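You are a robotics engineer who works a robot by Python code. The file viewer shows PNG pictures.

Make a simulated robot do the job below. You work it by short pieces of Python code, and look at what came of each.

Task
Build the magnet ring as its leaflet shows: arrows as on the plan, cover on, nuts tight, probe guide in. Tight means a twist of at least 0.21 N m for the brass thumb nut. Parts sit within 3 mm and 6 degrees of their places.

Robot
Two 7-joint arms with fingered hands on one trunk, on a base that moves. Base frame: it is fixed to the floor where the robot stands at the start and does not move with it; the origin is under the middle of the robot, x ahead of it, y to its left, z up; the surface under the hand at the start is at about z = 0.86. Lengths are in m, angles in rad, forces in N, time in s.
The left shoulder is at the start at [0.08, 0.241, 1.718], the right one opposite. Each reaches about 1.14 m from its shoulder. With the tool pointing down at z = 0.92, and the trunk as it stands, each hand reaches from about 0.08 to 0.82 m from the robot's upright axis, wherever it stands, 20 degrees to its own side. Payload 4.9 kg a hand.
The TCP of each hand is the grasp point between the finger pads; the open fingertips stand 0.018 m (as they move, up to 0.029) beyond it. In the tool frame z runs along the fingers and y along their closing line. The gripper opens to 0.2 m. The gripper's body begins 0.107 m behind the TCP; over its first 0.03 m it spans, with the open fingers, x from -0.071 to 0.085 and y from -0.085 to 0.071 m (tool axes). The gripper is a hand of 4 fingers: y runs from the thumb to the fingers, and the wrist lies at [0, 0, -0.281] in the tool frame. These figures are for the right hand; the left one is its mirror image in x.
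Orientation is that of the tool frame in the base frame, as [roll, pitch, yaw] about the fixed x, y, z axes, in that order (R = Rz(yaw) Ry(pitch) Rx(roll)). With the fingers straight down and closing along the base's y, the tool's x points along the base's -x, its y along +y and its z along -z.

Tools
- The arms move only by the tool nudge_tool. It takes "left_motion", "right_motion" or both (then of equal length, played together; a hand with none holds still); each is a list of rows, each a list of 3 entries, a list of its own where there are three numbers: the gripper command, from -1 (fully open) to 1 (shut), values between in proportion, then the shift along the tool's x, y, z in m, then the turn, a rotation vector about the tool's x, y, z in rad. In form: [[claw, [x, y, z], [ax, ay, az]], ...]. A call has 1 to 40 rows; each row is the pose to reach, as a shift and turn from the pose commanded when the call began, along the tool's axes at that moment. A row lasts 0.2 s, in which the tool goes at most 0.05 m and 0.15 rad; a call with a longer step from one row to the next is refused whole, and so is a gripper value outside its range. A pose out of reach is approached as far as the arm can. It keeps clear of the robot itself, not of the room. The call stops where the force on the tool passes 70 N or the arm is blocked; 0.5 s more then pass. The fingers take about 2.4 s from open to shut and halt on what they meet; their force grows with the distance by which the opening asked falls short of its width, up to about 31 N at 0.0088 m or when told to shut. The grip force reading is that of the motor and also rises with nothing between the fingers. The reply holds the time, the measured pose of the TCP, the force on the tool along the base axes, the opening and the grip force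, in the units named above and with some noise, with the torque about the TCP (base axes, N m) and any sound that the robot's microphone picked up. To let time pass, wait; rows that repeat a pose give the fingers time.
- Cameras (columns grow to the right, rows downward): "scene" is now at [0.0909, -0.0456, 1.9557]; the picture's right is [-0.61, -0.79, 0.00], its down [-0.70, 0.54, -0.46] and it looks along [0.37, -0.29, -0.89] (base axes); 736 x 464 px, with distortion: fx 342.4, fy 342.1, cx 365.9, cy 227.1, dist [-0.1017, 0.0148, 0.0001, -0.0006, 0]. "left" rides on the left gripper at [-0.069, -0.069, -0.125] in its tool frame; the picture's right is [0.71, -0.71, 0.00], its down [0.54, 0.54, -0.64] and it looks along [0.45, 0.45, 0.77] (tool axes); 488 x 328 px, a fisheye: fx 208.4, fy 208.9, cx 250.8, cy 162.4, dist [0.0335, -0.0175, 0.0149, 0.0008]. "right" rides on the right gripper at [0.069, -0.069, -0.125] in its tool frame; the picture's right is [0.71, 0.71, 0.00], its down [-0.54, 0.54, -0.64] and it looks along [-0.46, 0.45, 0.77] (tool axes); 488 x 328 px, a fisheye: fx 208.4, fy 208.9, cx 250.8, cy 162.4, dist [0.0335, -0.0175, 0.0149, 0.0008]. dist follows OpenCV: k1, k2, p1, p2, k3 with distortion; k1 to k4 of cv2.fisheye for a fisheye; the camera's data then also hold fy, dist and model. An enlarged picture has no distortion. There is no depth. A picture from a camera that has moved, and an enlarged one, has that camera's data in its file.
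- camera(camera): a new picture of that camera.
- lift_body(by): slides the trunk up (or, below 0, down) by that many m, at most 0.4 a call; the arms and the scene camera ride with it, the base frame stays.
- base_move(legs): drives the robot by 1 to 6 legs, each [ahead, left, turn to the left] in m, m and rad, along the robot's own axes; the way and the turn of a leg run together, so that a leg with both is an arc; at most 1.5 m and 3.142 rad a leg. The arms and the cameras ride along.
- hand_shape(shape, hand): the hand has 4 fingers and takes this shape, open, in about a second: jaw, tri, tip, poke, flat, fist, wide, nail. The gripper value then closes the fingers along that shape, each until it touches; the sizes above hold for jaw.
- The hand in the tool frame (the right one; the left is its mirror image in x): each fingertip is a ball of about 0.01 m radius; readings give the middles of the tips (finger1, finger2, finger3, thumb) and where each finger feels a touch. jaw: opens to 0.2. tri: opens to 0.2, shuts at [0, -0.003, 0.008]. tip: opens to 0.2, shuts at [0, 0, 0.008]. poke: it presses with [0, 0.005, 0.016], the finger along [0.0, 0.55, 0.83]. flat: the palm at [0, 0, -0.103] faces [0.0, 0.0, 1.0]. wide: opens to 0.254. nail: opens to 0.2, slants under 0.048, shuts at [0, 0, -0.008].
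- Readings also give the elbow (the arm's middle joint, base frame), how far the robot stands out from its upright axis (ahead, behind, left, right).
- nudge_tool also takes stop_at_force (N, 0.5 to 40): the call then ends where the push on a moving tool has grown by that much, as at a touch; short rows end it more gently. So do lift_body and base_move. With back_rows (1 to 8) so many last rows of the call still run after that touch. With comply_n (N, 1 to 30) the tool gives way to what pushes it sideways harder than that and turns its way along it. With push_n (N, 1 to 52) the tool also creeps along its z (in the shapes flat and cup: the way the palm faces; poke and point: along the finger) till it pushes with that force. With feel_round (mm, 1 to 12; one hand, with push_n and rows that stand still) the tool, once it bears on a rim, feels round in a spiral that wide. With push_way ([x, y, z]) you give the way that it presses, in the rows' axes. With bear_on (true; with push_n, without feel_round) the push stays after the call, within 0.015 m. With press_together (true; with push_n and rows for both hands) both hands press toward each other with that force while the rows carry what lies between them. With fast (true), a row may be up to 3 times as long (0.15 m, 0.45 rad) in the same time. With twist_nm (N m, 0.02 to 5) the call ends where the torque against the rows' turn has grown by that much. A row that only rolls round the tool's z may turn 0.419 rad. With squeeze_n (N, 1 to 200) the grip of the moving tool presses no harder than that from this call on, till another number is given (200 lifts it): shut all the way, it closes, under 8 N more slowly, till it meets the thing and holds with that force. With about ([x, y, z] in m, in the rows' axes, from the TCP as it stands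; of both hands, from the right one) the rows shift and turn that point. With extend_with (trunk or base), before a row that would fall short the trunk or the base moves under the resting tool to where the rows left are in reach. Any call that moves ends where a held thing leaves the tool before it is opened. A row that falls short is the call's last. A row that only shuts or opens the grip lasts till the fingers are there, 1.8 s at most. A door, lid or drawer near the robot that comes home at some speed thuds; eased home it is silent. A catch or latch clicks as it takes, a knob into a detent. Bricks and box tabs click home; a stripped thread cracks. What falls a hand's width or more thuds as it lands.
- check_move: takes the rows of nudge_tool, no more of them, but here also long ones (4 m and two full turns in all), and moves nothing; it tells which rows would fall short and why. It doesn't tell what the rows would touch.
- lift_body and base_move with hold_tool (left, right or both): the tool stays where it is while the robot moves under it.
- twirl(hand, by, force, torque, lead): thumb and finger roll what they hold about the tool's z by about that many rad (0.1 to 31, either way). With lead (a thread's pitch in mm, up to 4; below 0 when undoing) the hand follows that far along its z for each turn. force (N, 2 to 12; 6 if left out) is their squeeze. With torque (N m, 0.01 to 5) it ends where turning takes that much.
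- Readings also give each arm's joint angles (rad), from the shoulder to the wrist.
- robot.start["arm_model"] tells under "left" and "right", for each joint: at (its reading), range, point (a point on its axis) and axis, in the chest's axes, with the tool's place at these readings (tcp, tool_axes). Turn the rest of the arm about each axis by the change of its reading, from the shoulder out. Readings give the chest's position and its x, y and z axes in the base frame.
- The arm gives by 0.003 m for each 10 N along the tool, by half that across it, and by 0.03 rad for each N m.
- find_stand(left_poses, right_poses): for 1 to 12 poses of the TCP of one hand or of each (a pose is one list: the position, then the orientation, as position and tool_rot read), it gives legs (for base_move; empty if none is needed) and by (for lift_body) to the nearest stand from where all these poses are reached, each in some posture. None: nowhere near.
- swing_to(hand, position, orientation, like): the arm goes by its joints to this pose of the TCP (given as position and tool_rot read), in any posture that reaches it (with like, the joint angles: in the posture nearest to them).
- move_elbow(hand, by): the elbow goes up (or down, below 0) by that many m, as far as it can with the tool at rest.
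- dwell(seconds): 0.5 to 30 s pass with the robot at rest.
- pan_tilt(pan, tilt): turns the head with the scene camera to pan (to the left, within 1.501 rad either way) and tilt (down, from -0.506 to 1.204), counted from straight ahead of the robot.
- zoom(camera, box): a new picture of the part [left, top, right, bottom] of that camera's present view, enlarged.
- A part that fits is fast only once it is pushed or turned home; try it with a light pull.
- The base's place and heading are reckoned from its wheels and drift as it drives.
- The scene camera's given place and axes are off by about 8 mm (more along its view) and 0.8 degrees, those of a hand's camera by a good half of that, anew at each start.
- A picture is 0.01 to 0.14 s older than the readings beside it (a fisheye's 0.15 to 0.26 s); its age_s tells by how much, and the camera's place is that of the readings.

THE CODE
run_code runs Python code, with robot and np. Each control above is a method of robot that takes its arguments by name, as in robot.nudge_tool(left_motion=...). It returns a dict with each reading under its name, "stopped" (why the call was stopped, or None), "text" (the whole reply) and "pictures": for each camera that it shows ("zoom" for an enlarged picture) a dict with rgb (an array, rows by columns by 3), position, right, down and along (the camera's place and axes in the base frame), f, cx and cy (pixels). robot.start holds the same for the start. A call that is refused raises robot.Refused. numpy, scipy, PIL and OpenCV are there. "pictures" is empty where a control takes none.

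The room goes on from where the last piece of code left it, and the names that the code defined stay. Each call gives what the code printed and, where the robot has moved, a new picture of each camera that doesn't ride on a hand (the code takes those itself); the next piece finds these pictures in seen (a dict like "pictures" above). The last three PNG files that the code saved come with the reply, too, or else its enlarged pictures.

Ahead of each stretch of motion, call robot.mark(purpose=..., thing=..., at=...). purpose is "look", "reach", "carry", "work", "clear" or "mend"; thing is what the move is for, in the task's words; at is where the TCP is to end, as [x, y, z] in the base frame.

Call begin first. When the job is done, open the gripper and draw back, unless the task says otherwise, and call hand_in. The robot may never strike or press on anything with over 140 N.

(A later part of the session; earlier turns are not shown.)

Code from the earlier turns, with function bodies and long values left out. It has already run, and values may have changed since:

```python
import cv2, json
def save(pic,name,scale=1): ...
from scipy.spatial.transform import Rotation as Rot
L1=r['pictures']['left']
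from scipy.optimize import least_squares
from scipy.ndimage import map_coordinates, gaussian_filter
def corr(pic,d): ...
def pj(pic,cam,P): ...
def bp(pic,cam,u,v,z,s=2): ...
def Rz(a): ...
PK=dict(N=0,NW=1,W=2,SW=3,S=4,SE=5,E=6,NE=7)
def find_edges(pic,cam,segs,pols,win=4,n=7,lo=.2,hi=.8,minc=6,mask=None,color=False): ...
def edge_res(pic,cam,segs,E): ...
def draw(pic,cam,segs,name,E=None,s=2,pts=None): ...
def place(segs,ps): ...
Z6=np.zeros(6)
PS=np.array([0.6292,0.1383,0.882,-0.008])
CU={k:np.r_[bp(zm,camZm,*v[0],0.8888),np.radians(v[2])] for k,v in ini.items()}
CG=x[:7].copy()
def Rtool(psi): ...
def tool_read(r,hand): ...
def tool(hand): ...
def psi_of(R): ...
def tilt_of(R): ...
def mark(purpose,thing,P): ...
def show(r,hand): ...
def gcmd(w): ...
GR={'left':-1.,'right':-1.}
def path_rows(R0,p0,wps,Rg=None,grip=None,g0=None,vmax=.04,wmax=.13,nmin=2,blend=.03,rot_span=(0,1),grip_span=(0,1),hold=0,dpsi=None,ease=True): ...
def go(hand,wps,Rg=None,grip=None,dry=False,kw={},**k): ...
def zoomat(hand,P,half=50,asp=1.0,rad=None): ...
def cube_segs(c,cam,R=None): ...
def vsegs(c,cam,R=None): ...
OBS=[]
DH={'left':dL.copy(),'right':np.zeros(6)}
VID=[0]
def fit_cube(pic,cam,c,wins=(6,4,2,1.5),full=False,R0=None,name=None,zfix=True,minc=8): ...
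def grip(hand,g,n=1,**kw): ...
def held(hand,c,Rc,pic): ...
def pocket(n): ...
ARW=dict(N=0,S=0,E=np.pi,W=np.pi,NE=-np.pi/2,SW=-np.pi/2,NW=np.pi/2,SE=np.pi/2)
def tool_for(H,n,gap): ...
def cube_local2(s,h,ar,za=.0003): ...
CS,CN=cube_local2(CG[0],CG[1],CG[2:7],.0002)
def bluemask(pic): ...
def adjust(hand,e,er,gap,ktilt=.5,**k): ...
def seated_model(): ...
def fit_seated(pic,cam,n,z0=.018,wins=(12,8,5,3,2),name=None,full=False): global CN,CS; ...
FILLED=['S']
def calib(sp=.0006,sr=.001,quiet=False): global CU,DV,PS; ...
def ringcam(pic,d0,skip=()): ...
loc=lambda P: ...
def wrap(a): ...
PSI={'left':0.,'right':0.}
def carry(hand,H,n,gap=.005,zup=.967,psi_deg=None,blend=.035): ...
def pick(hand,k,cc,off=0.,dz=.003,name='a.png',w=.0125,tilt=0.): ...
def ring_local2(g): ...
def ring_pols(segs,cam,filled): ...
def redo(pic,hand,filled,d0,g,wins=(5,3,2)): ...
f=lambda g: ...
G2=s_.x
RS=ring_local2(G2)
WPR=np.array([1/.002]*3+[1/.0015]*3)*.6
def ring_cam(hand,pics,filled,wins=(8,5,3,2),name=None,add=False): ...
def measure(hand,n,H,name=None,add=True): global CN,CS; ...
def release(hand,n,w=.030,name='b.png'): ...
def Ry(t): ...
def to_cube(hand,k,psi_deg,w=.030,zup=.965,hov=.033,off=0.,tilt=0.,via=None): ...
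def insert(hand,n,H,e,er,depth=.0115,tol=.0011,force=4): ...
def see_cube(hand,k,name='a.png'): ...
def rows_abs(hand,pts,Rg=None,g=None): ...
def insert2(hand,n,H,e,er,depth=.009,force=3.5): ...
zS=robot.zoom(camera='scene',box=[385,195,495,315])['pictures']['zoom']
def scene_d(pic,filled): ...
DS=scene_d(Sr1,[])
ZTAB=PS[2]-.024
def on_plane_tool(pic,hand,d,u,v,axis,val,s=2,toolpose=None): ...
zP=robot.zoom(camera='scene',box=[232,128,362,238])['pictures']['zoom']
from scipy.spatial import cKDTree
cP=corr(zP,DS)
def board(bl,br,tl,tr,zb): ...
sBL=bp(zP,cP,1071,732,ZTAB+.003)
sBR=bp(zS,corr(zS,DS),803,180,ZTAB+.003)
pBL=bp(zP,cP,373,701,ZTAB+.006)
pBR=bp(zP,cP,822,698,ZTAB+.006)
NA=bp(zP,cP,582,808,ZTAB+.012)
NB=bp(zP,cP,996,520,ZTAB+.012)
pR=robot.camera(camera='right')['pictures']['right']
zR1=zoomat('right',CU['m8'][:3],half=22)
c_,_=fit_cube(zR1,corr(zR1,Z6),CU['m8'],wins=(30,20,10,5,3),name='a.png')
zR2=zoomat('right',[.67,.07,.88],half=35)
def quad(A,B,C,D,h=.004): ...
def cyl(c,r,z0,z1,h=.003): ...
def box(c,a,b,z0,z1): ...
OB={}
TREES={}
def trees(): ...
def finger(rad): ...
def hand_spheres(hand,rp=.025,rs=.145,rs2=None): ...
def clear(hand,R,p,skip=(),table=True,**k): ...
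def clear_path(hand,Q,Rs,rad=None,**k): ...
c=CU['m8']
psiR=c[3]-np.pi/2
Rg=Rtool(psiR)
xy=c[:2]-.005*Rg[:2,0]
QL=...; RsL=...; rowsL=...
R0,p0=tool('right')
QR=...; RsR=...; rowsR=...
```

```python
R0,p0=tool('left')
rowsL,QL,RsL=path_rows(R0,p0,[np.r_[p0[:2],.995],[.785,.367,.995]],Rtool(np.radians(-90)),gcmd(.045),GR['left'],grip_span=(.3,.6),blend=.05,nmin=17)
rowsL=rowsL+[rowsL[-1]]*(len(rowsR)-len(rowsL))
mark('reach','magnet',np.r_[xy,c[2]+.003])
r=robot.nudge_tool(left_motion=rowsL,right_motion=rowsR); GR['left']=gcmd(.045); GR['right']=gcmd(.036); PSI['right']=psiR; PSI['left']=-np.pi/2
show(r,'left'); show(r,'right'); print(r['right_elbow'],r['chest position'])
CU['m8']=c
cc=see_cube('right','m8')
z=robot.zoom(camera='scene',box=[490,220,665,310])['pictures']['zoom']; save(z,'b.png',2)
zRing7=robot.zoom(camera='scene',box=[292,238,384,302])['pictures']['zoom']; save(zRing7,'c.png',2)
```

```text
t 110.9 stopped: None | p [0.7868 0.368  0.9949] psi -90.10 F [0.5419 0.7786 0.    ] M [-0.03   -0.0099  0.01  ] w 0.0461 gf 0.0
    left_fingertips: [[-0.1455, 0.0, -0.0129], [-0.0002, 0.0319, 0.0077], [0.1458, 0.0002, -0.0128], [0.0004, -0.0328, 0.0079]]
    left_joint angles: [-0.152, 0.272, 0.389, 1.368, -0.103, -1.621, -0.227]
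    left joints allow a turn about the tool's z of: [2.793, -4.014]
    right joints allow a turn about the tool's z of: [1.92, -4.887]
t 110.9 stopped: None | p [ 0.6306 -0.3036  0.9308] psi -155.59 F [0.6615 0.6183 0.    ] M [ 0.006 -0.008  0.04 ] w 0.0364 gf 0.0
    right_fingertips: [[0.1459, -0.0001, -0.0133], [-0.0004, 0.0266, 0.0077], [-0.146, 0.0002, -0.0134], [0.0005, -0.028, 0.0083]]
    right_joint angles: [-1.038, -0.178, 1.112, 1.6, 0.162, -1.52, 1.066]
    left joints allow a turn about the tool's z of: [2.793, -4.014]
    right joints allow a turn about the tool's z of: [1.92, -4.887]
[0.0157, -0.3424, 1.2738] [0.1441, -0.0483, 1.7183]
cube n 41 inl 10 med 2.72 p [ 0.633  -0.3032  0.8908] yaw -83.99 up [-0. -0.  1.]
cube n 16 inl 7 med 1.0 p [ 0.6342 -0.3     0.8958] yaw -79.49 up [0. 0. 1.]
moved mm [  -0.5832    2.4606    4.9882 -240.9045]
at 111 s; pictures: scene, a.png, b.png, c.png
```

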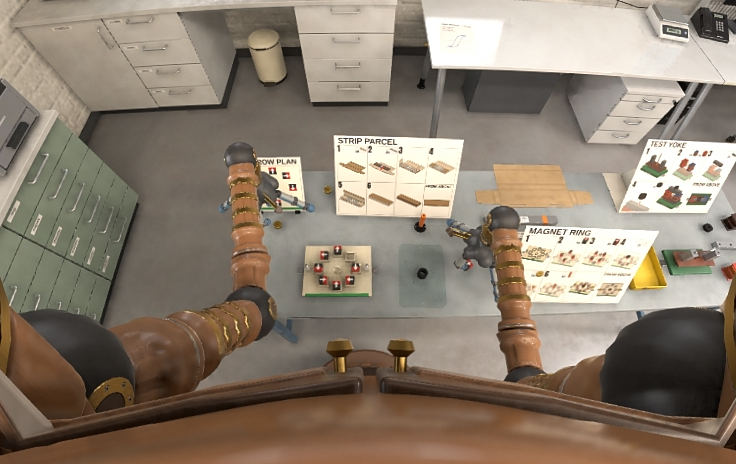

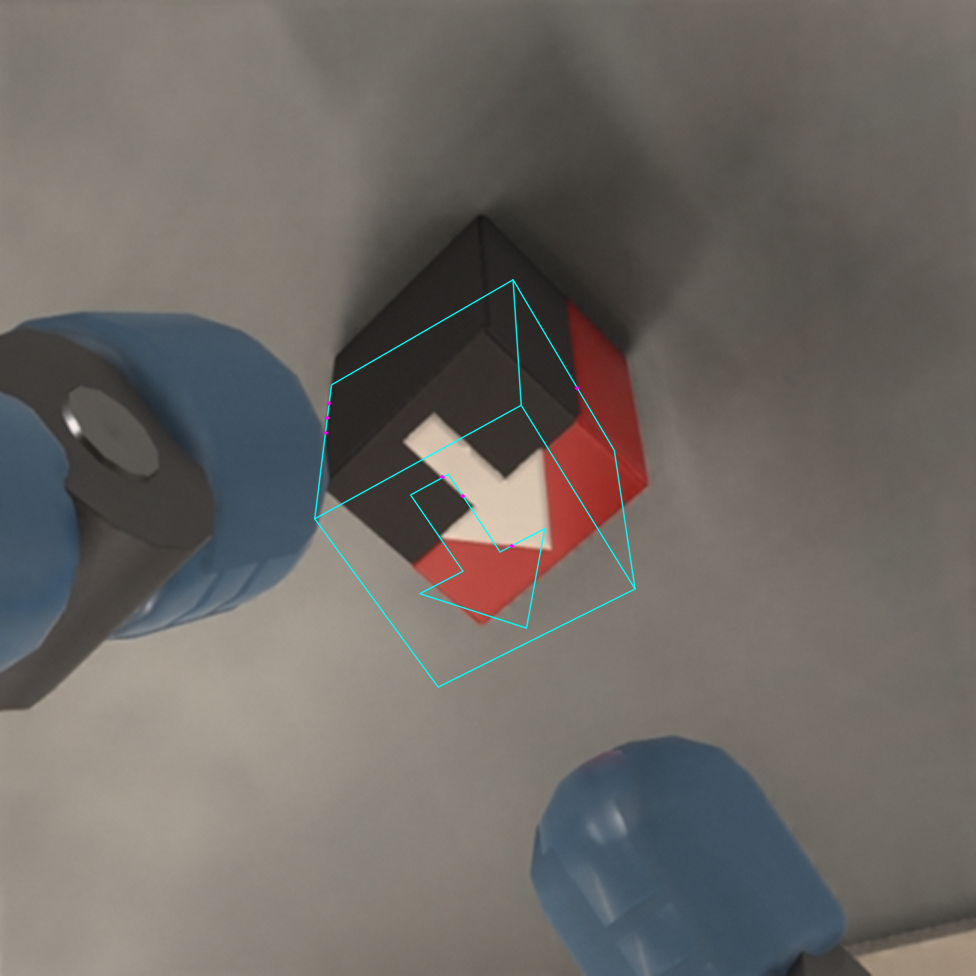

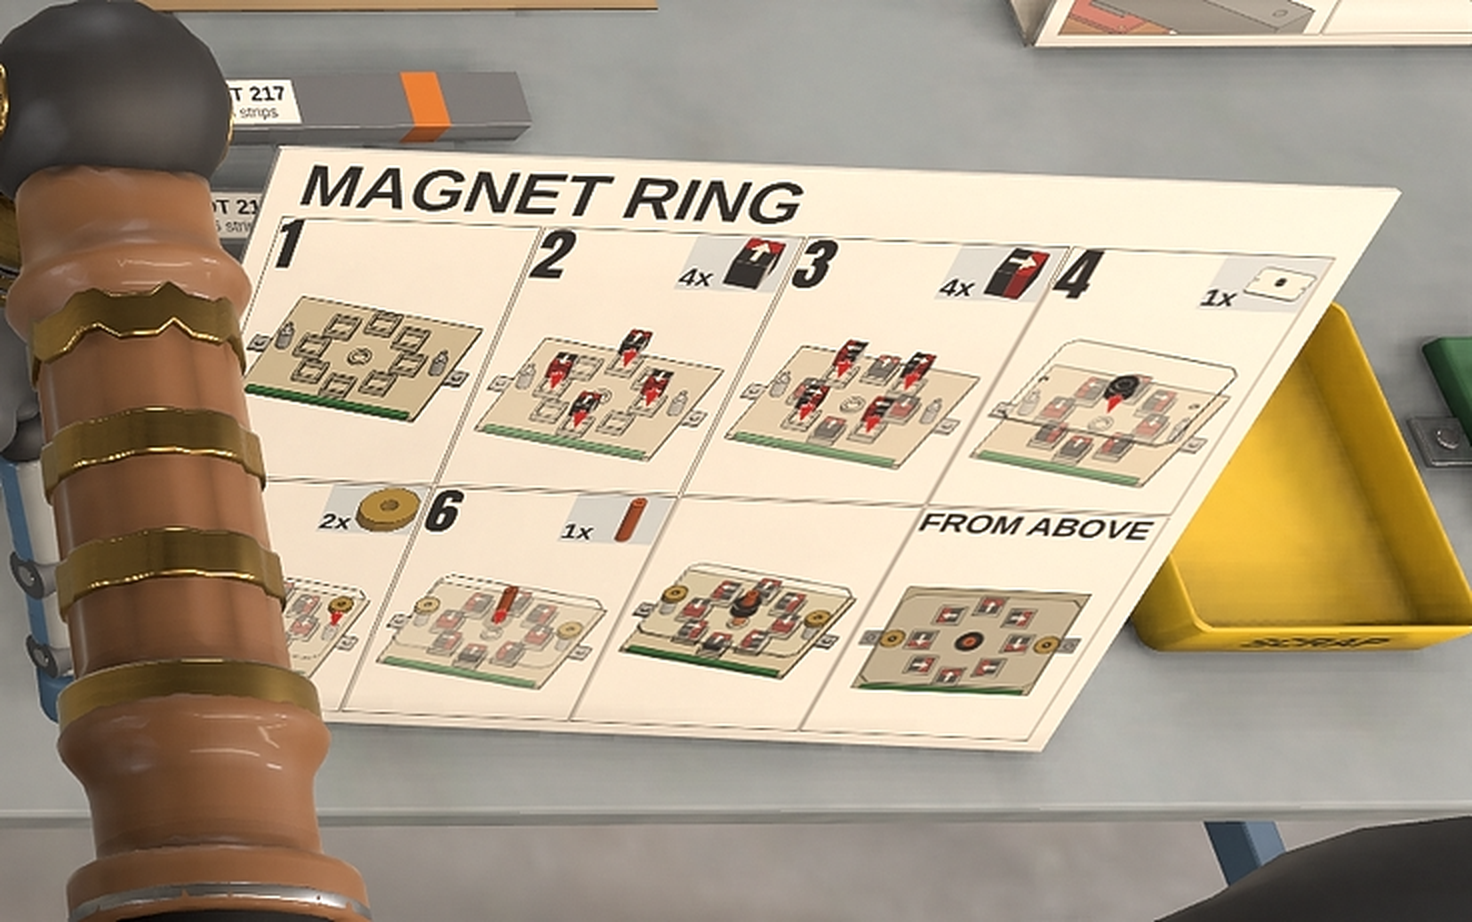

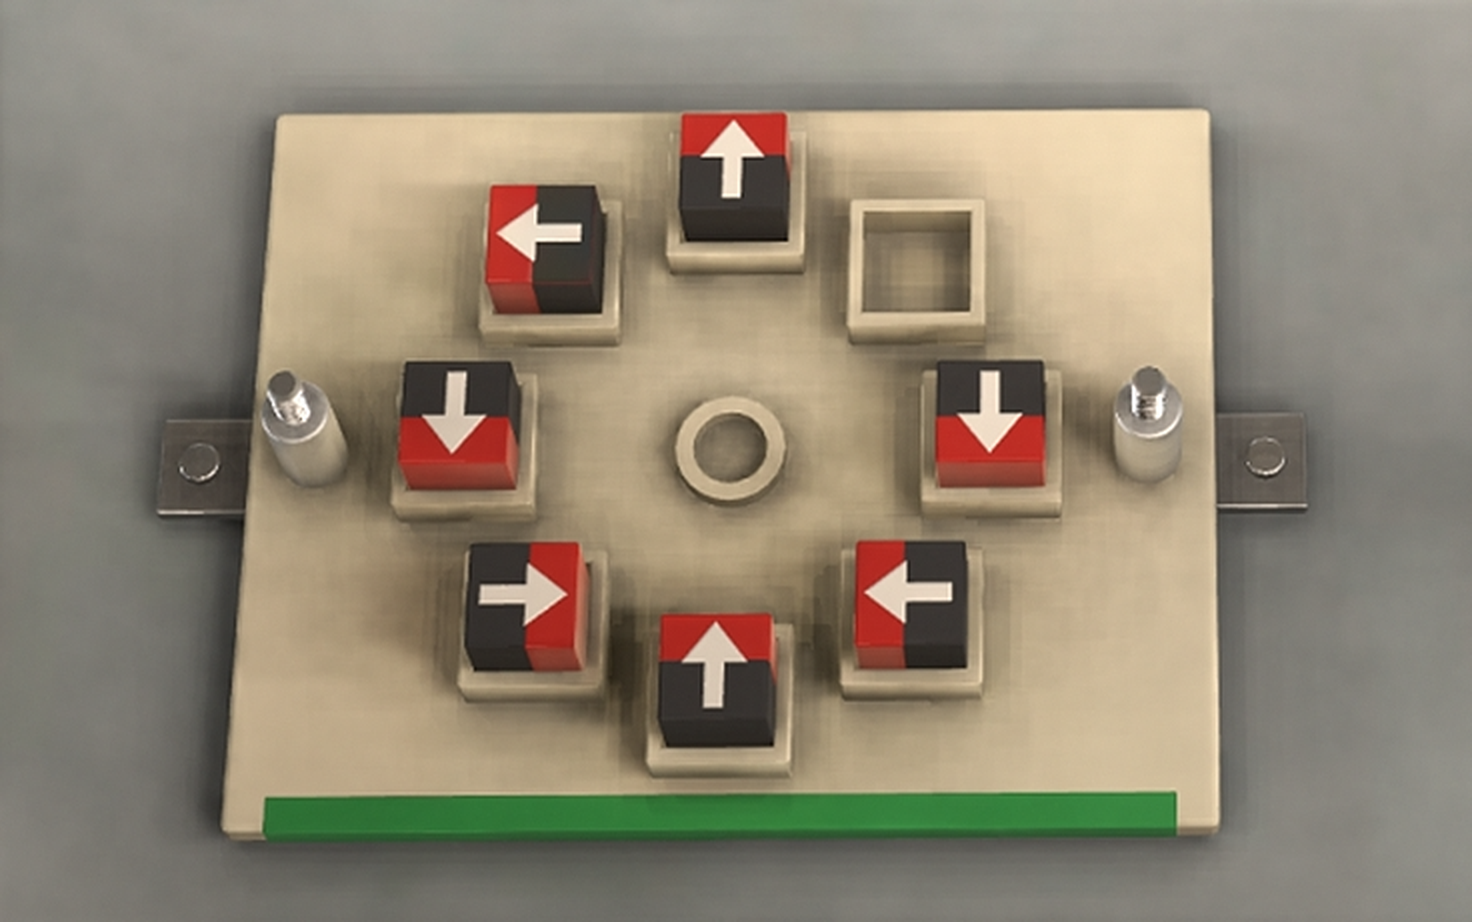

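```python
c=CU['m8'].copy(); zR3=zoomat('right',c[:3]-[0,0,.005],rad=.05); cam=corr(zR3,Z6)
a=bp(zR3,cam,551,549,c[2]); b=bp(zR3,cam,419,427,c[2]); c3=np.r_[b+(a-b)*.478,c[3]]
c3,_=fit_cube(zR3,cam,c3,wins=(12,8,5,3,2),zfix=False,minc=5)
def cube_E(pic,cam,c,win=2):
    S,P=cube_segs(c,cam); E=find_edges(pic,cam,S,P,win=win,n=7,minc=5,lo=.15,hi=.85); return E[np.abs(edge_res(pic,cam,S,E))<.8]
E3=cube_E(zR3,cam,c3); E1=cube_E(zR1,corr(zR1,Z6),c_)
# ring seen from the first pose
segs=place(RS,PS); d=np.array([0,0,0,-.004,0,0.])
for win in (10,6,3,2):
    cm=corr(zR2,d); E2=find_edges(zR2,cm,segs,ring_pols(segs,cm,FILLED),win=win,minc=4,n=9,mask=bluemask(zR2))
    d=least_squares(lambda d:np.r_[edge_res(zR2,corr(zR2,d),segs,E2),d[:3]/.003,d[3:]/.006],d,loss='cauchy',f_scale=1.,x_scale=1e-3).x
E2=E2[np.abs(edge_res(zR2,corr(zR2,d),segs,E2))<1]; print(len(E2),d*1e3); draw(zR2,corr(zR2,d),segs,'b.png',E2)
def f(x):
    d=x[:6]; c=np.array([x[6],x[7],ZTAB+.032,x[8]]); S=[(Rz(c[3])@A+c[:3],Rz(c[3])@B+c[:3]) for A,B in CS]; v=x[9:].reshape(2,6)
    return np.r_[edge_res(zR1,corr(zR1,d+v[0]),S,E1)/1.5,edge_res(zR2,corr(zR2,d+v[0]),segs,E2)/1.5,edge_res(zR3,corr(zR3,d+v[1]),S,E3)/1.5,(v/np.array([.0008]*3+[.0012]*3)).ravel(),d[:3]/.004,d[3:]/.006,(x[6:8]-[.6351,-.3011])/.002]
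s_=least_squares(f,np.r_[Z6,c[[0,1,3]],np.zeros(12)],x_scale=1e-3); x=s_.x; sd=np.sqrt(np.diag(np.linalg.inv(s_.jac.T@s_.jac)))
print(x[:6]*1e3,sd[:6]*1e3,x[6:9],sd[6:8]*1e3,x[9:]*1e3)
DH['right']=x[:6].copy(); CU['m8']=np.array([x[6],x[7],ZTAB+.032,x[8]])
cc=see_cube('right','m8'); print(tool('right')[1])
```

```text
cube n 96 inl 83 med 0.15 p [ 0.6368 -0.2951  0.8913] yaw -65.64 up [-0. -0.  1.]
98 [-0.543   7.9084  2.2229  8.5863  2.2472 -1.698 ]
[1.4154 4.1857 3.7987 2.7462 0.4664 0.4277] [0.7762 0.7505 0.7111 1.7352 1.8721 1.7346] [ 0.6363 -0.3006 -1.1445] [0.4825 0.4097] [ 0.0936  0.0703 -0.0056  0.3418 -0.0035 -0.0066 -0.037   0.0971  0.1576 -0.232   0.0221  0.0237]
cube n 96 inl 81 med 0.19 p [ 0.6364 -0.3005  0.8908] yaw -65.41 up [-0. -0.  1.]
cube n 93 inl 82 med 0.17 p [ 0.6364 -0.3004  0.8909] yaw -65.58 up [-0. -0.  1.]
moved mm [ 0.1203  0.2094  0.1352 -0.0648]
[ 0.6307 -0.3023  0.9311]
at 111 s; pictures: b.png, a.png
```

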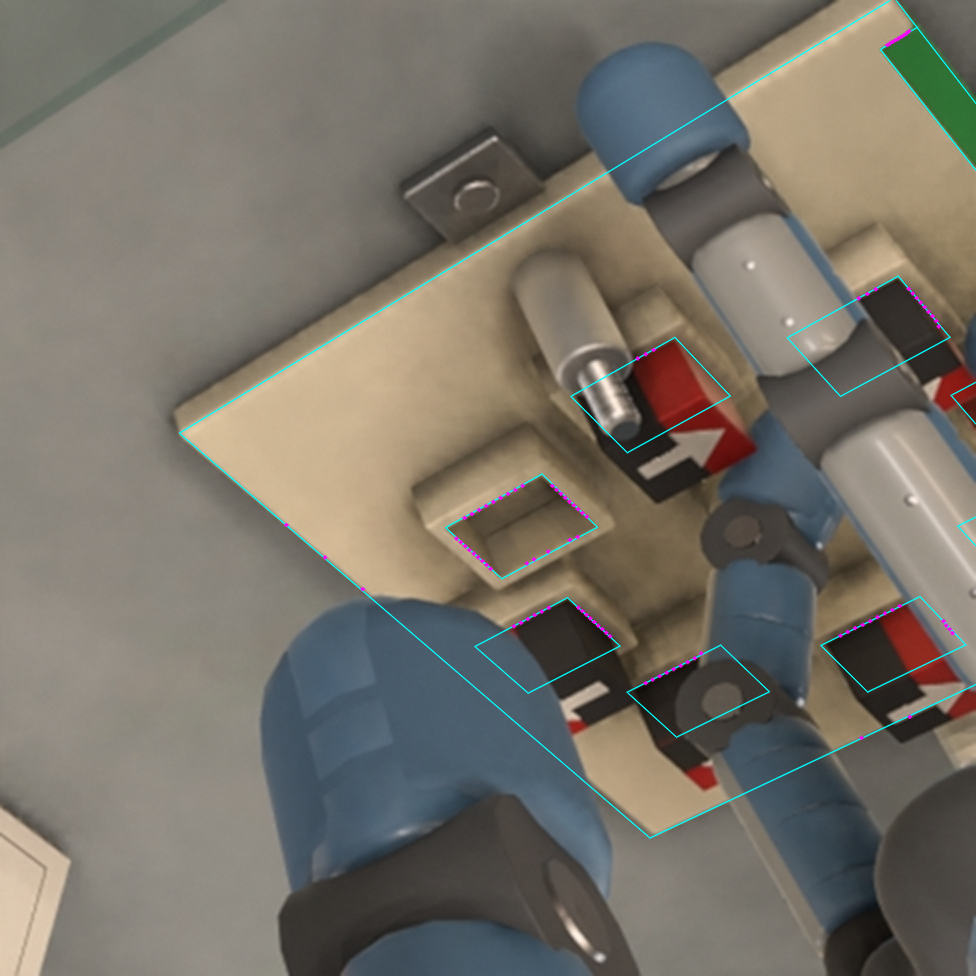

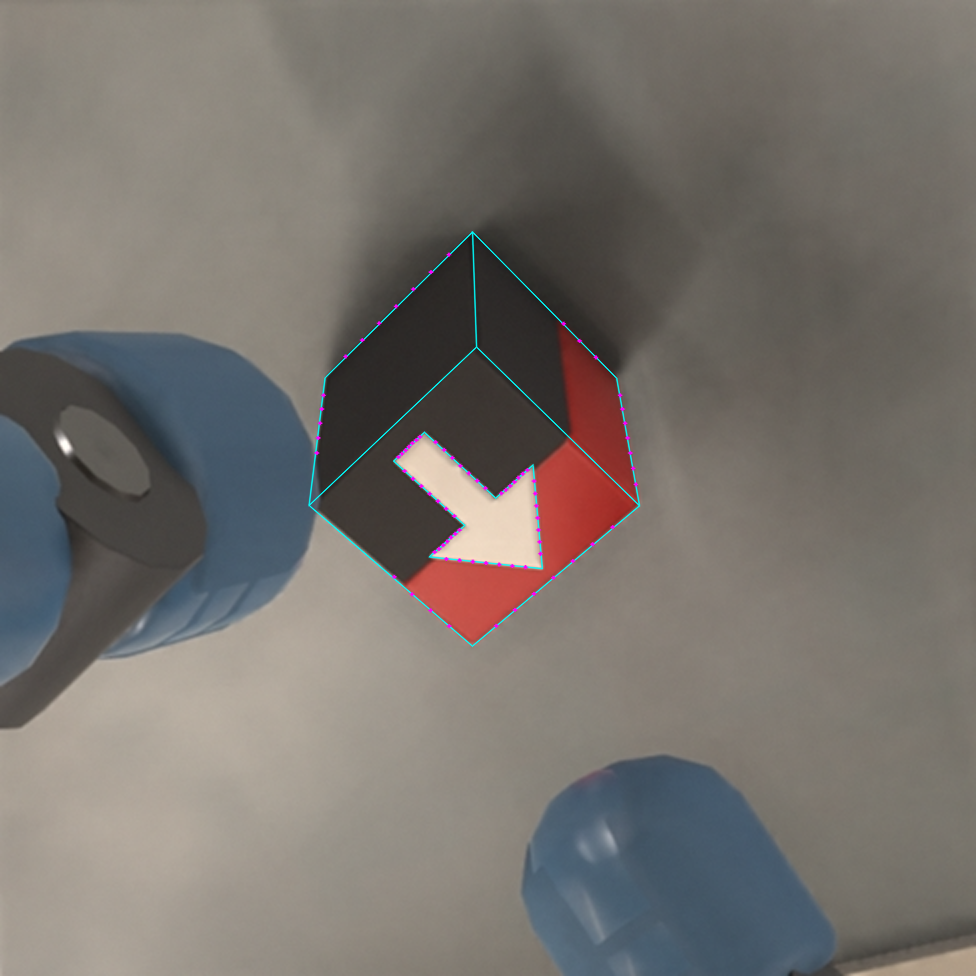

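```python
H=pick('right','m8',cc,dz=.003,off=-.005,name='c.png')
if H is not None:
    Rg,pg=tool_for(H,'NE',.005); Rt,pt=tool('right')
    rows,Q,Rs=path_rows(Rt,pt,[np.r_[pt[:2],.995],np.r_[pg[:2],.985],pg],Rg,GR['right'],GR['right'],blend=.05,vmax=.04,rot_span=(.17,.88),hold=2)
    clear_path('right',Q,Rs,rp=.02,rs=.135); clear_path('right',Q,Rs,rp=.02,rs=.116); print(robot.check_move(right_motion=rows)['text'])
```

```text
t 113.0 stopped: None | p [ 0.6313 -0.3032  0.8941] psi -155.53 F [-0.1399  0.0204 -0.2   ] M [0.03   0.0099 0.03  ] w 0.0364 gf 0.1
    right_fingertips: [[0.1459, -0.0001, -0.0133], [-0.0004, 0.0266, 0.0077], [-0.146, 0.0002, -0.0134], [0.0005, -0.028, 0.0083]]
    right_joint angles: [-1.038, -0.133, 1.141, 1.492, 0.117, -1.436, 1.026]
    right joints allow a turn about the tool's z of: [1.92, -4.712]
    cam-tcp [ 0.6312 -0.3031  0.895 ] psi -155.62 tilt [-0.0065  0.004   0.    ] rows 5
t 114.1 stopped: None | p [ 0.6312 -0.3032  0.8939] psi -155.53 F [-0.1425 -0.9796  0.    ] M [-0.0281 -0.0459 -0.01  ] w 0.0257 gf 31.2
    right_fingertips: [[0.1332, -0.0001, -0.0025], [0.0003, 0.0178, 0.006], [-0.1324, -0.001, -0.0022], [-0.0002, -0.0186, 0.0059]]
    right_touch: [-, [0.0, 0.0121, 0.0052], -, [0.0004, -0.0135, 0.0058]]
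    right_joint angles: [-1.038, -0.133, 1.141, 1.491, 0.117, -1.436, 1.026]
    right joints allow a turn about the tool's z of: [1.92, -4.712]
cube n 65 inl 44 med 0.47 p [ 0.637  -0.301   0.8918] yaw -64.22 up [0. 0. 1.]
in hand mm [6.1098 0.3493 2.9702]
right {'strip': (59, 's+', 19), 'leaflet': (36, 'body', 2), 'guide': (35, 's+', 8), 'ring': (9, 'th', 19), 'table': (16, 'th', 0)}
right {'leaflet': (36, 'body', 2), 'guide': (33, 's+', 8), 'ring': (9, 'th', 19), 'table': (16, 'th', 0)}
every row is in reach
right fingertips at the last pose, as now bent (base frame): [[0.695, -0.4, 0.925], [0.58, -0.332, 0.917], [0.488, -0.236, 0.925], [0.603, -0.303, 0.917]]
at 114 s; pictures: scene, c.png
```

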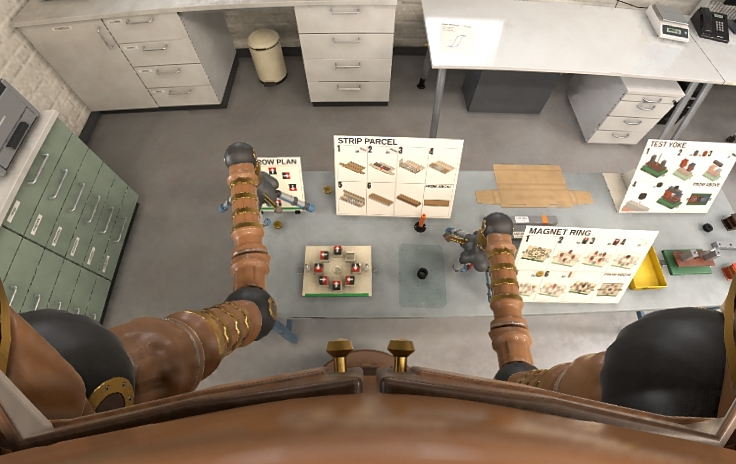

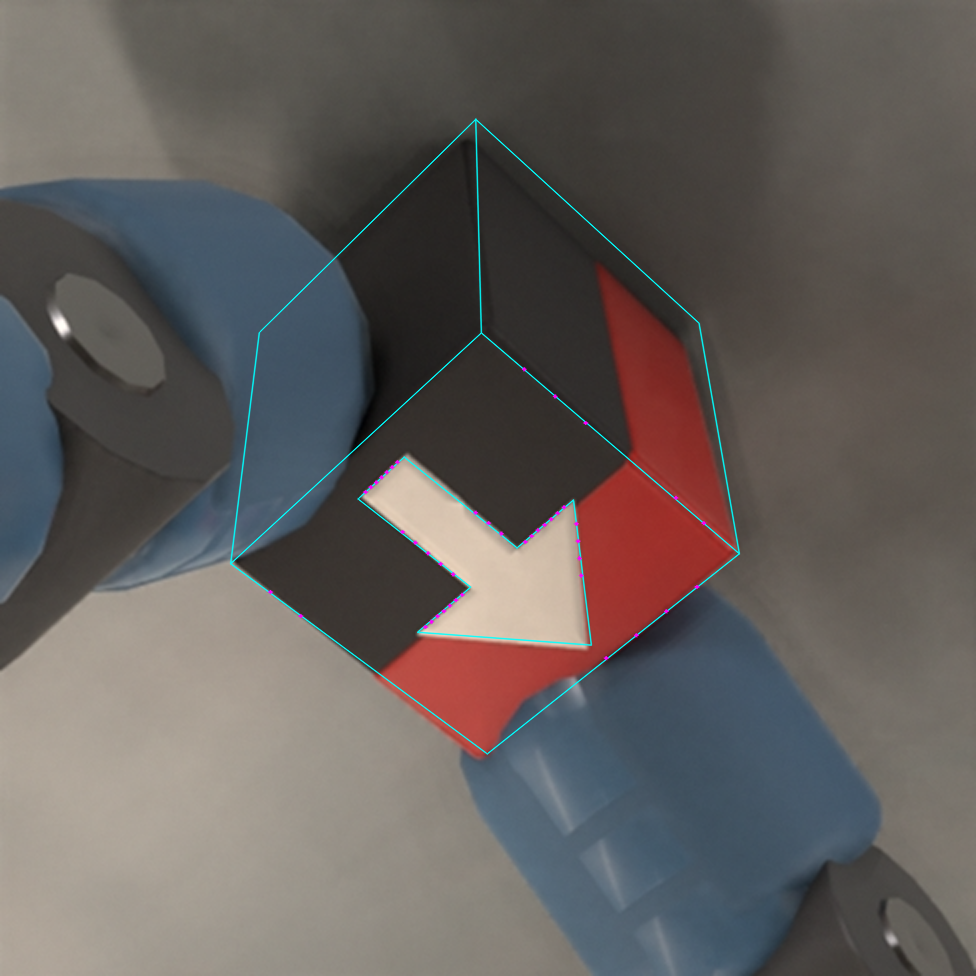

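```python
z=zoomat('right',CU['m8'][:3]-[0,0,.012],rad=.035)
c4,R4=fit_cube(z,corr(z,DH['right']),np.array([.637,-.301,.8918,np.radians(-65)]),wins=(20,12,8,5,3,2),name='a.png',zfix=False,minc=3,full=True,R0=Rot.from_rotvec(np.array([-.41,.91,0])*.05).as_matrix()@Rz(np.radians(-65.3)))
H=held('right',c4,R4,z); print(H[1]*1e3, np.degrees(tilt_of(tool_for(H,'NE',.005)[0])))
```

```text
cube n 83 inl 70 med 0.18 p [ 0.6369 -0.3013  0.8915] yaw -65.61 up [0.0441 0.045  0.998 ]
[5.9075 0.558  3.3207] [ 1.0655 -3.0008  0.028 ]
at 114 s; pictures: a.png
```

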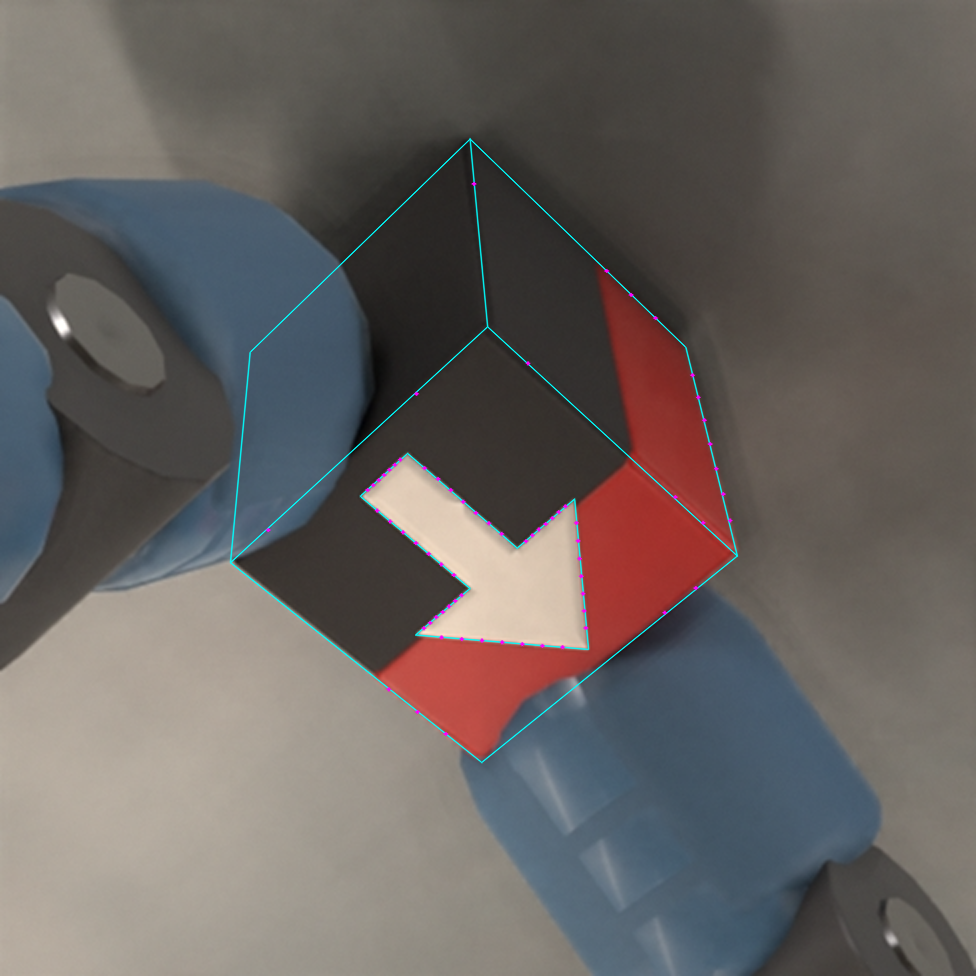

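```python
Rg,pg=tool_for(H,'NE',.006); Rt,pt=tool('right')
mark('carry','magnet',tool_for(H,'NE',-.009)[1])
r=go('right',[np.r_[pt[:2],.992],np.r_[pg[:2],.985],pg],Rg,blend=.05,vmax=.038,rot_span=(.17,.88),hold=2); PSI['right']=-np.pi
e,er,et=measure('right','NE',H,name='a.png')
```

```text
t 119.4 stopped: None | p [0.6647 0.0969 0.924 ] psi 180.00 F [ 0.2023  0.8995 -1.3   ] M [-0.01 -0.02 -0.01] w 0.0257 gf 30.8
    right_fingertips: [[0.1151, -0.0001, 0.0066], [0.0003, 0.0178, 0.006], [-0.1151, 0.0008, 0.0066], [-0.0002, -0.0186, 0.0059]]
    right_touch: [-, [0.0005, 0.0111, 0.0062], -, [0.0002, -0.0124, 0.0059]]
    right_joint angles: [-1.185, 0.178, 0.721, 1.346, -0.124, -1.415, 2.049]
    right joints allow a turn about the tool's z of: [1.92, -5.061]
    cam-tcp [0.6643 0.097  0.924 ] psi 179.99 tilt [ 0.0232 -0.0571  0.0007] rows 22
ring [(66, 94), (49, 53)] med 0.19 d-d0 [-1.22    0.4064 -0.6888  0.6036 -1.0721  1.4491]
cube n 70 inl 66 med 0.18 p [0.6697 0.0976 0.9216] yaw -89.97 up [-0.0013 -0.0257  0.9997]
slip mm [ 0.2103 -0.0774 -0.0857] | bottom-pocket mm [ 1.0351 -0.0133  6.8868] rot deg [ 1.4721 -0.0763  0.0893]
at 119 s; pictures: scene, b.png, a.png
```

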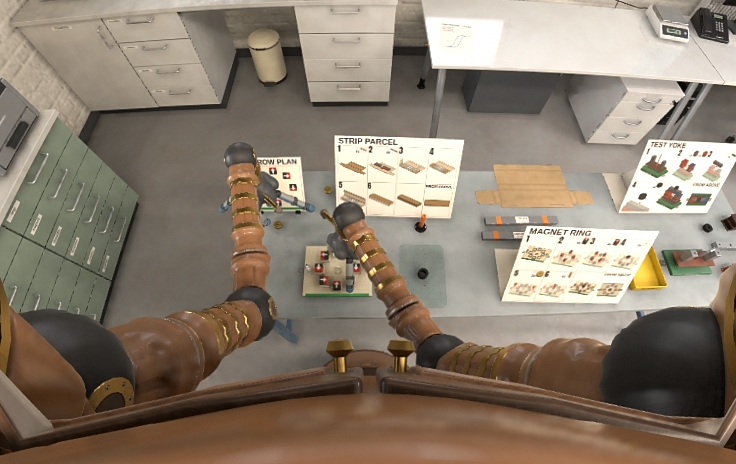

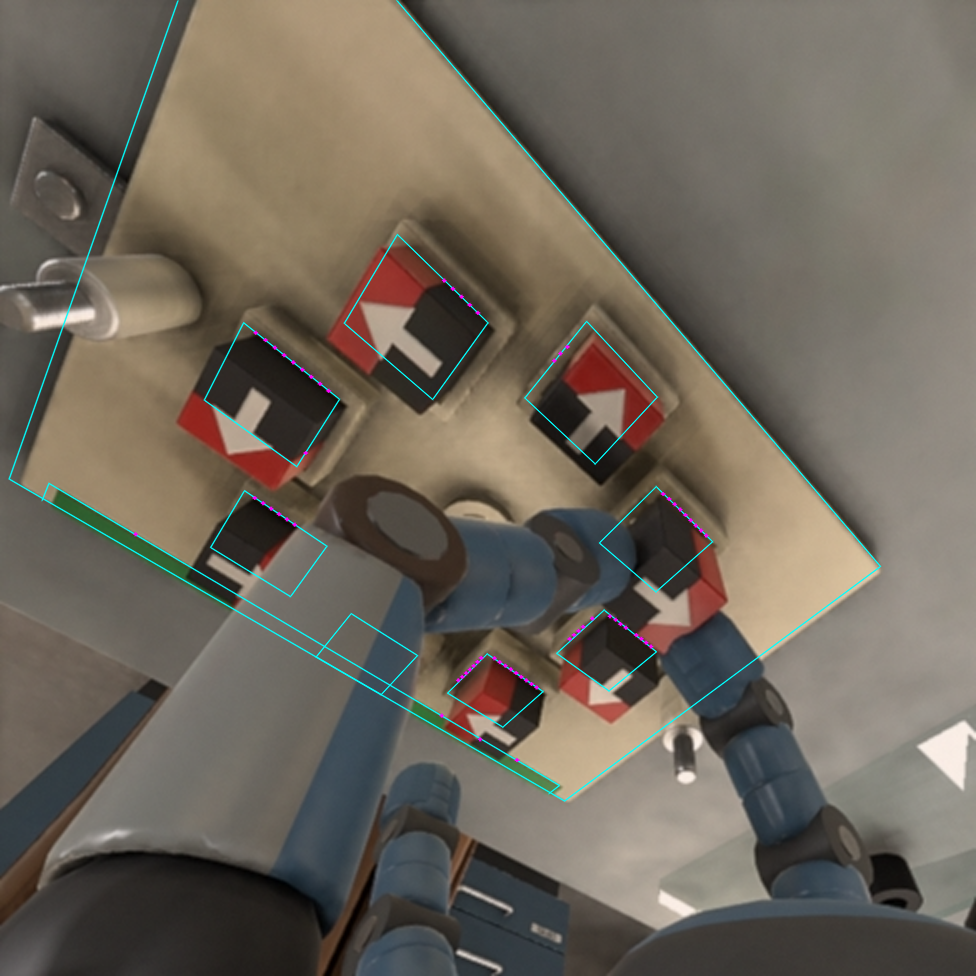

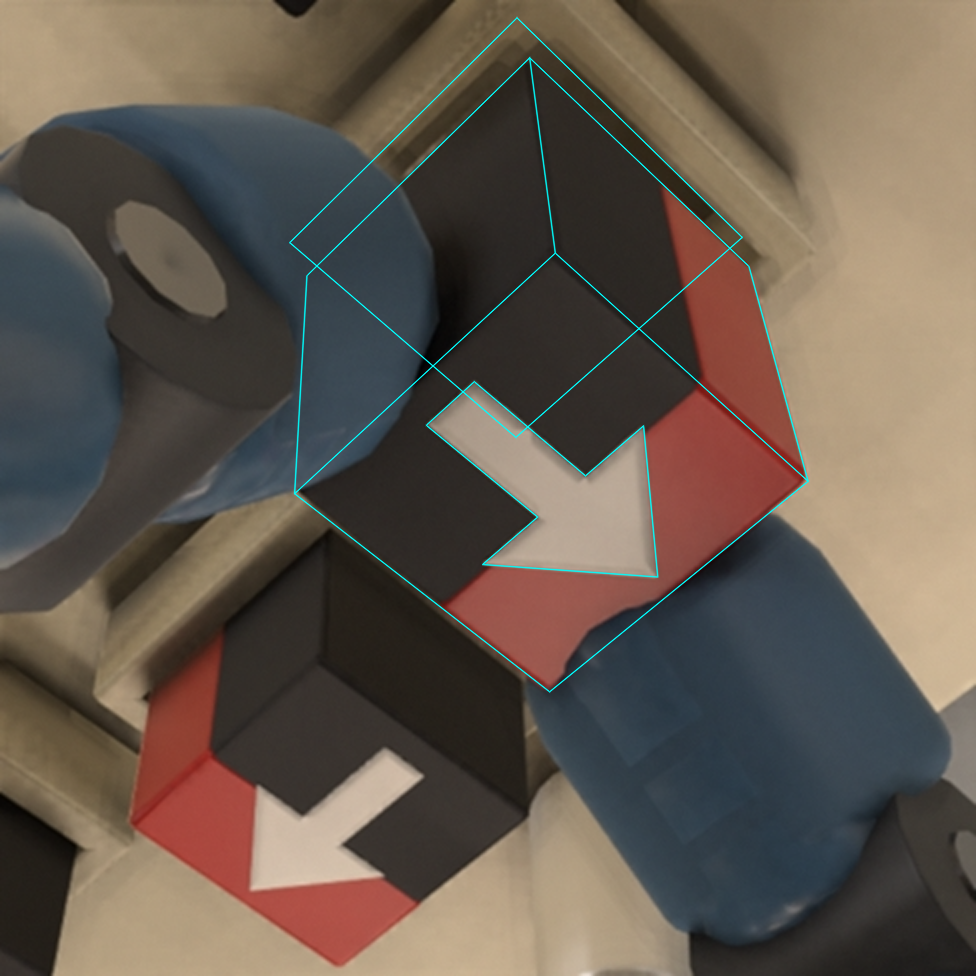

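```python
OBS[:]=[o for o in OBS if not (o[0]=='right')]
def bluemask(pic):
    a=gaussian_filter(np.asarray(pic['rgb']).astype(float),(1,1,0)); return (a[...,2]>a[...,0]+18)
def ring_cam(hand,pics,filled,wins=(8,5,3,2),name=None,add=False,start=None,wp=1.,quiet=False,minc=5):
    d0=DH[hand].copy(); d=d0.copy() if start is None else start.copy(); segs=place(RS,PS); masks=[cv2.dilate(bluemask(p_).astype(np.uint8),np.ones((5,5)))>0 for p_ in pics]
    for win in wins:
        Es=[]
        for pic,mk in zip(pics,masks):
            cam=corr(pic,d); k=min(pic['f']/pics[0]['f'],2.5)
            Es.append(find_edges(pic,cam,segs,ring_pols(segs,cam,filled),win=win*(k if win>3 else 1),minc=minc,n=9,lo=.12,hi=.88,mask=mk))
        f=lambda d:np.concatenate([edge_res(p_,corr(p_,d),segs,E) for p_,E in zip(pics,Es) if len(E)]); sc=max(.5,win/4)
        def F(d): r_=f(d); return np.r_[np.sign(r_)*np.sqrt(np.log1p((r_/sc)**2))*sc,(d-d0)*WPR*wp]
        d=least_squares(F,d,x_scale=1e-3).x
    out=[]
    for p_,E in zip(pics,Es):
        res=edge_res(p_,corr(p_,d),segs,E) if len(E) else np.zeros(0); out.append(E[np.abs(res)<1])
    print('ring',[(len(a),len(b)) for a,b in zip(out,Es)],'med %.2f'%np.median(np.abs(f(d))),'d-d0',(d-d0)*1e3)
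    if name: draw(pics[0],corr(pics[0],d),segs,name,out[0])
    if add:
        VID[0]+=1
        for p_,E in zip(pics,out):
            if len(E): OBS.append((hand,VID[0],p_,E))
    return d
zr=zoomat('right',(PS[:3]+pocket('NE'))/2,half=105,asp=1.2); zm_=zoomat('right',pocket('NE'),rad=.065)
for st in ([0,0,0],[-.002,0,0],[-.002,-.002,0]):
    d=ring_cam('right',[zr,zm_],FILLED+['NE'],wins=(14,10,6,4,3,2),start=DH['right']+np.r_[st,0,0,0],wp=.5,name='b.png')
```

```text
ring [(85, 100), (43, 50)] med 0.40 d-d0 [-1.9343 -0.3951 -7.0904 -1.7577  9.2939 -3.4973]
ring [(86, 99), (41, 51)] med 0.41 d-d0 [-1.9652 -0.3284 -7.1068 -1.5265  9.4424 -3.2944]
ring [(85, 99), (42, 50)] med 0.38 d-d0 [-1.9325 -0.4179 -7.0849 -1.8448  9.268  -3.5019]
at 119 s; pictures: b.png
```

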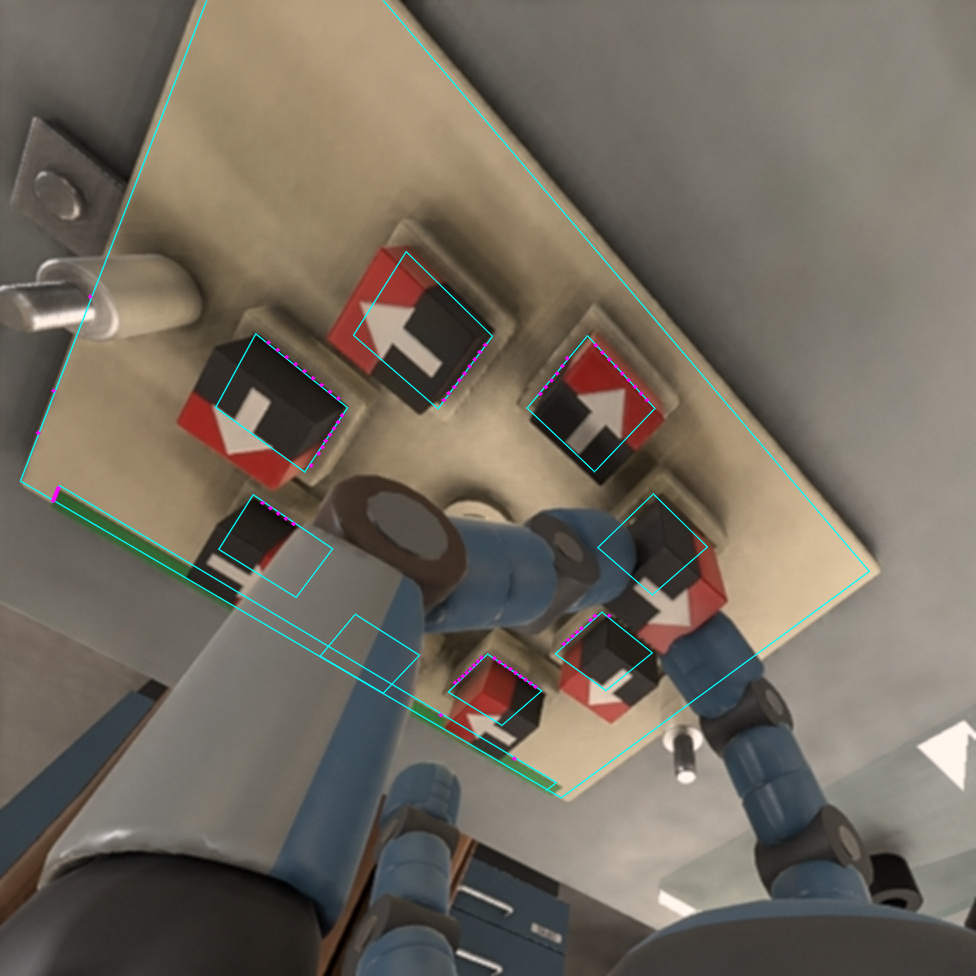

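```python
d7=scene_d(zRing7,FILLED); cam7=corr(zRing7,d7)
SEAT={}
keep=CS,CN; CS,CN=seated_model()
for n in FILLED:
    cc,_=fit_cube(zRing7,cam7,np.r_[pocket(n)+[0,0,.018],PS[3]+ARW[n]],wins=(4,2,1.5),minc=6)
    SEAT[n]=np.r_[loc(cc[:3]),cc[3]-PS[3]]; print(n,(cc[:3]-pocket(n))*1e3)
CS,CN=keep
def arrows():
    out=[]
    for n,c in SEAT.items(): out+=[(Rz(c[3])@A+c[:3],Rz(c[3])@B+c[:3]) for A,B in CS[12:]]
    return out
RS=ring_local2(G2)+arrows()
def ring_pols(segs,cam,filled):
    pols=[]
    for i,(A,B) in enumerate(segs):
        t=(B-A); out=np.array([t[1],-t[0],0]); out/=np.linalg.norm(out); w=cam[1]-(A+B)/2; near=out@w/np.linalg.norm(w)
        if i<32: pols.append(1 if (near>.1 or list(PK)[i//4] not in filled) else None)
        elif i<36: pols.append(None if near>0 or i==33 else -1)
        elif i<39: pols.append(1)
        else: pols.append(-1)
    return pols
tip=lambda n:Rz(PS[3])@(SEAT[n][:3]+Rz(SEAT[n][3])@np.array([CG[6],0,0]))+PS[:3]
P3=np.array([tip('N'),tip('NW'),tip('W'),tip('E'),tip('SE'),PS[:3]+[.0898,-.1147,-.0148],PS[:3]+[0,-.099,.036]])
P2=(np.array([(623,390),(361,302),(230,455),(590,706),(467,722),(881,569),(685,776)])+.5)/2-.5
s_=least_squares(lambda d:np.r_[(pj(zr,corr(zr,d),P3)-P2).ravel(),(d-DH['right'])*20],DH['right'],x_scale=1e-3); print(s_.fun[:14],(s_.x-DH['right'])*1e3)
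d=ring_cam('right',[zr,zm_],FILLED+['NE'],wins=(4,3,2),start=s_.x,wp=.3,name='b.png')
```

```text
scene d [ -3.5739  -0.0955 -19.3802  -3.045    3.4592   1.4083] 208 0.18652696288567186
cube n 84 inl 78 med 0.12 p [0.5636 0.1423 0.9008] yaw -0.16 up [ 0. -0.  1.]
S [ 0.6922 -0.0991 18.    ]
cube n 85 inl 81 med 0.13 p [0.6876 0.1418 0.9008] yaw -0.14 up [ 0. -0.  1.]
N [ 0.6733 -0.4192 18.    ]
cube n 91 inl 81 med 0.13 p [0.6245 0.0802 0.9008] yaw 179.99 up [-0.  0.  1.]
E [-0.3632 -0.0671 18.    ]
cube n 93 inl 90 med 0.12 p [0.6251 0.2043 0.9008] yaw -179.86 up [-0. -0.  1.]
W [ 0.0592 -0.0039 18.    ]
cube n 80 inl 80 med 0.07 p [0.6694 0.1866 0.9008] yaw 89.90 up [-0.  0.  1.]
NW [ 0.5735  0.4671 18.    ]
cube n 91 inl 88 med 0.14 p [0.5809 0.1866 0.9008] yaw -90.12 up [-0. -0.  1.]
SW [-0.2782  0.4294 18.    ]
cube n 80 inl 72 med 0.13 p [0.5808 0.0981 0.9008] yaw 90.27 up [-0.  0.  1.]
SE [-0.2954 -0.3657 18.    ]
[ 0.2429 -0.8528  0.1107  0.4815 -0.3497  0.7236 -0.5472  0.2366 -0.4028 -2.135  -0.4361  0.5736  1.3019  0.8109] [-4.4674  3.7878 -1.9633 26.9424  6.8878 13.6395]
ring [(466, 468), (229, 235)] med 0.15 d-d0 [-2.7709 -1.1349 -1.6914  0.6178 -1.8932  0.5665]
at 119 s; pictures: b.png
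```

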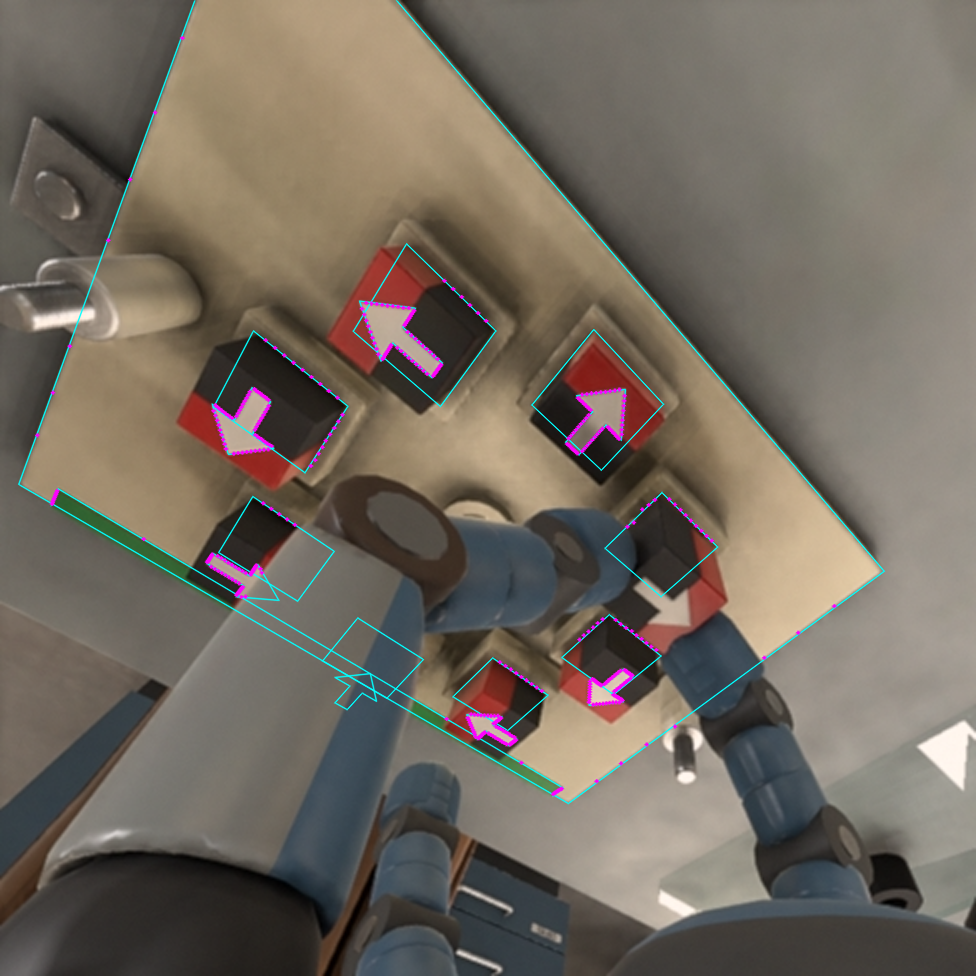

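```python
LAST={'right':d.copy(),'left':None}
def measure(hand,n,H,name=None,add=False):
    Rt,pt=tool(hand); mid=(PS[:3]+pocket(n))/2
    zr=zoomat(hand,mid,half=105,asp=1.2); zm_=zoomat(hand,pocket(n),rad=.065); z=zoomat(hand,pt-[0,0,.015],rad=.035)
    d=ring_cam(hand,[zr,zm_],[n]+FILLED,name='b.png' if name else None,add=add,start=LAST[hand],wins=(5,4,3,2),wp=.5); LAST[hand]=d
    cam=corr(z,d); c0=corr(z,DH[hand]); Q=cam[0]@c0[0].T
    pc=Q@(pt+Rt@H[1]-c0[1])+cam[1]; Rc=Q@Rt@H[0]
    global CS,CN
    keep=CS,CN
    if pc[2]-.032<PS[2]-.001: CS,CN=seated_model()
    try: cc,Rcc=fit_cube(z,cam,np.r_[pc,0],wins=(10,6,3,2),full=True,R0=Rc,zfix=False,minc=3.5)
    finally: CS,CN=keep
    if name: draw(z,cam,vsegs(cc,cam,Rcc)+place(RS,PS)[4*list(PK).index(n):][:4],name)
    bot=cc[:3]-Rcc[:,2]*.032; e=bot-pocket(n); er=Rot.from_matrix(Rcc@Rz(PS[3]+ARW[n]).T).as_rotvec()
    print('slip mm',(cc[:3]-pc)*1e3,'| bottom-pocket mm',e*1e3,'rot deg',np.degrees(er))
    return e,er,cc[:3]-pocket(n)
e,er,et=measure('right','NE',H,name='a.png')
```

```text
ring [(467, 469), (229, 235)] med 0.15 d-d0 [-2.7775 -1.1351 -1.6921  0.6104 -1.8593  0.5946]
cube n 72 inl 64 med 0.18 p [0.6698 0.1    0.9214] yaw -89.93 up [-0.0004 -0.0265  0.9996]
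slip mm [ 0.2021 -0.0886 -0.1137] | bottom-pocket mm [1.1023 2.4937 6.6966] rot deg [ 1.5172 -0.0227  0.1299]
at 119 s; pictures: b.png, a.png
```

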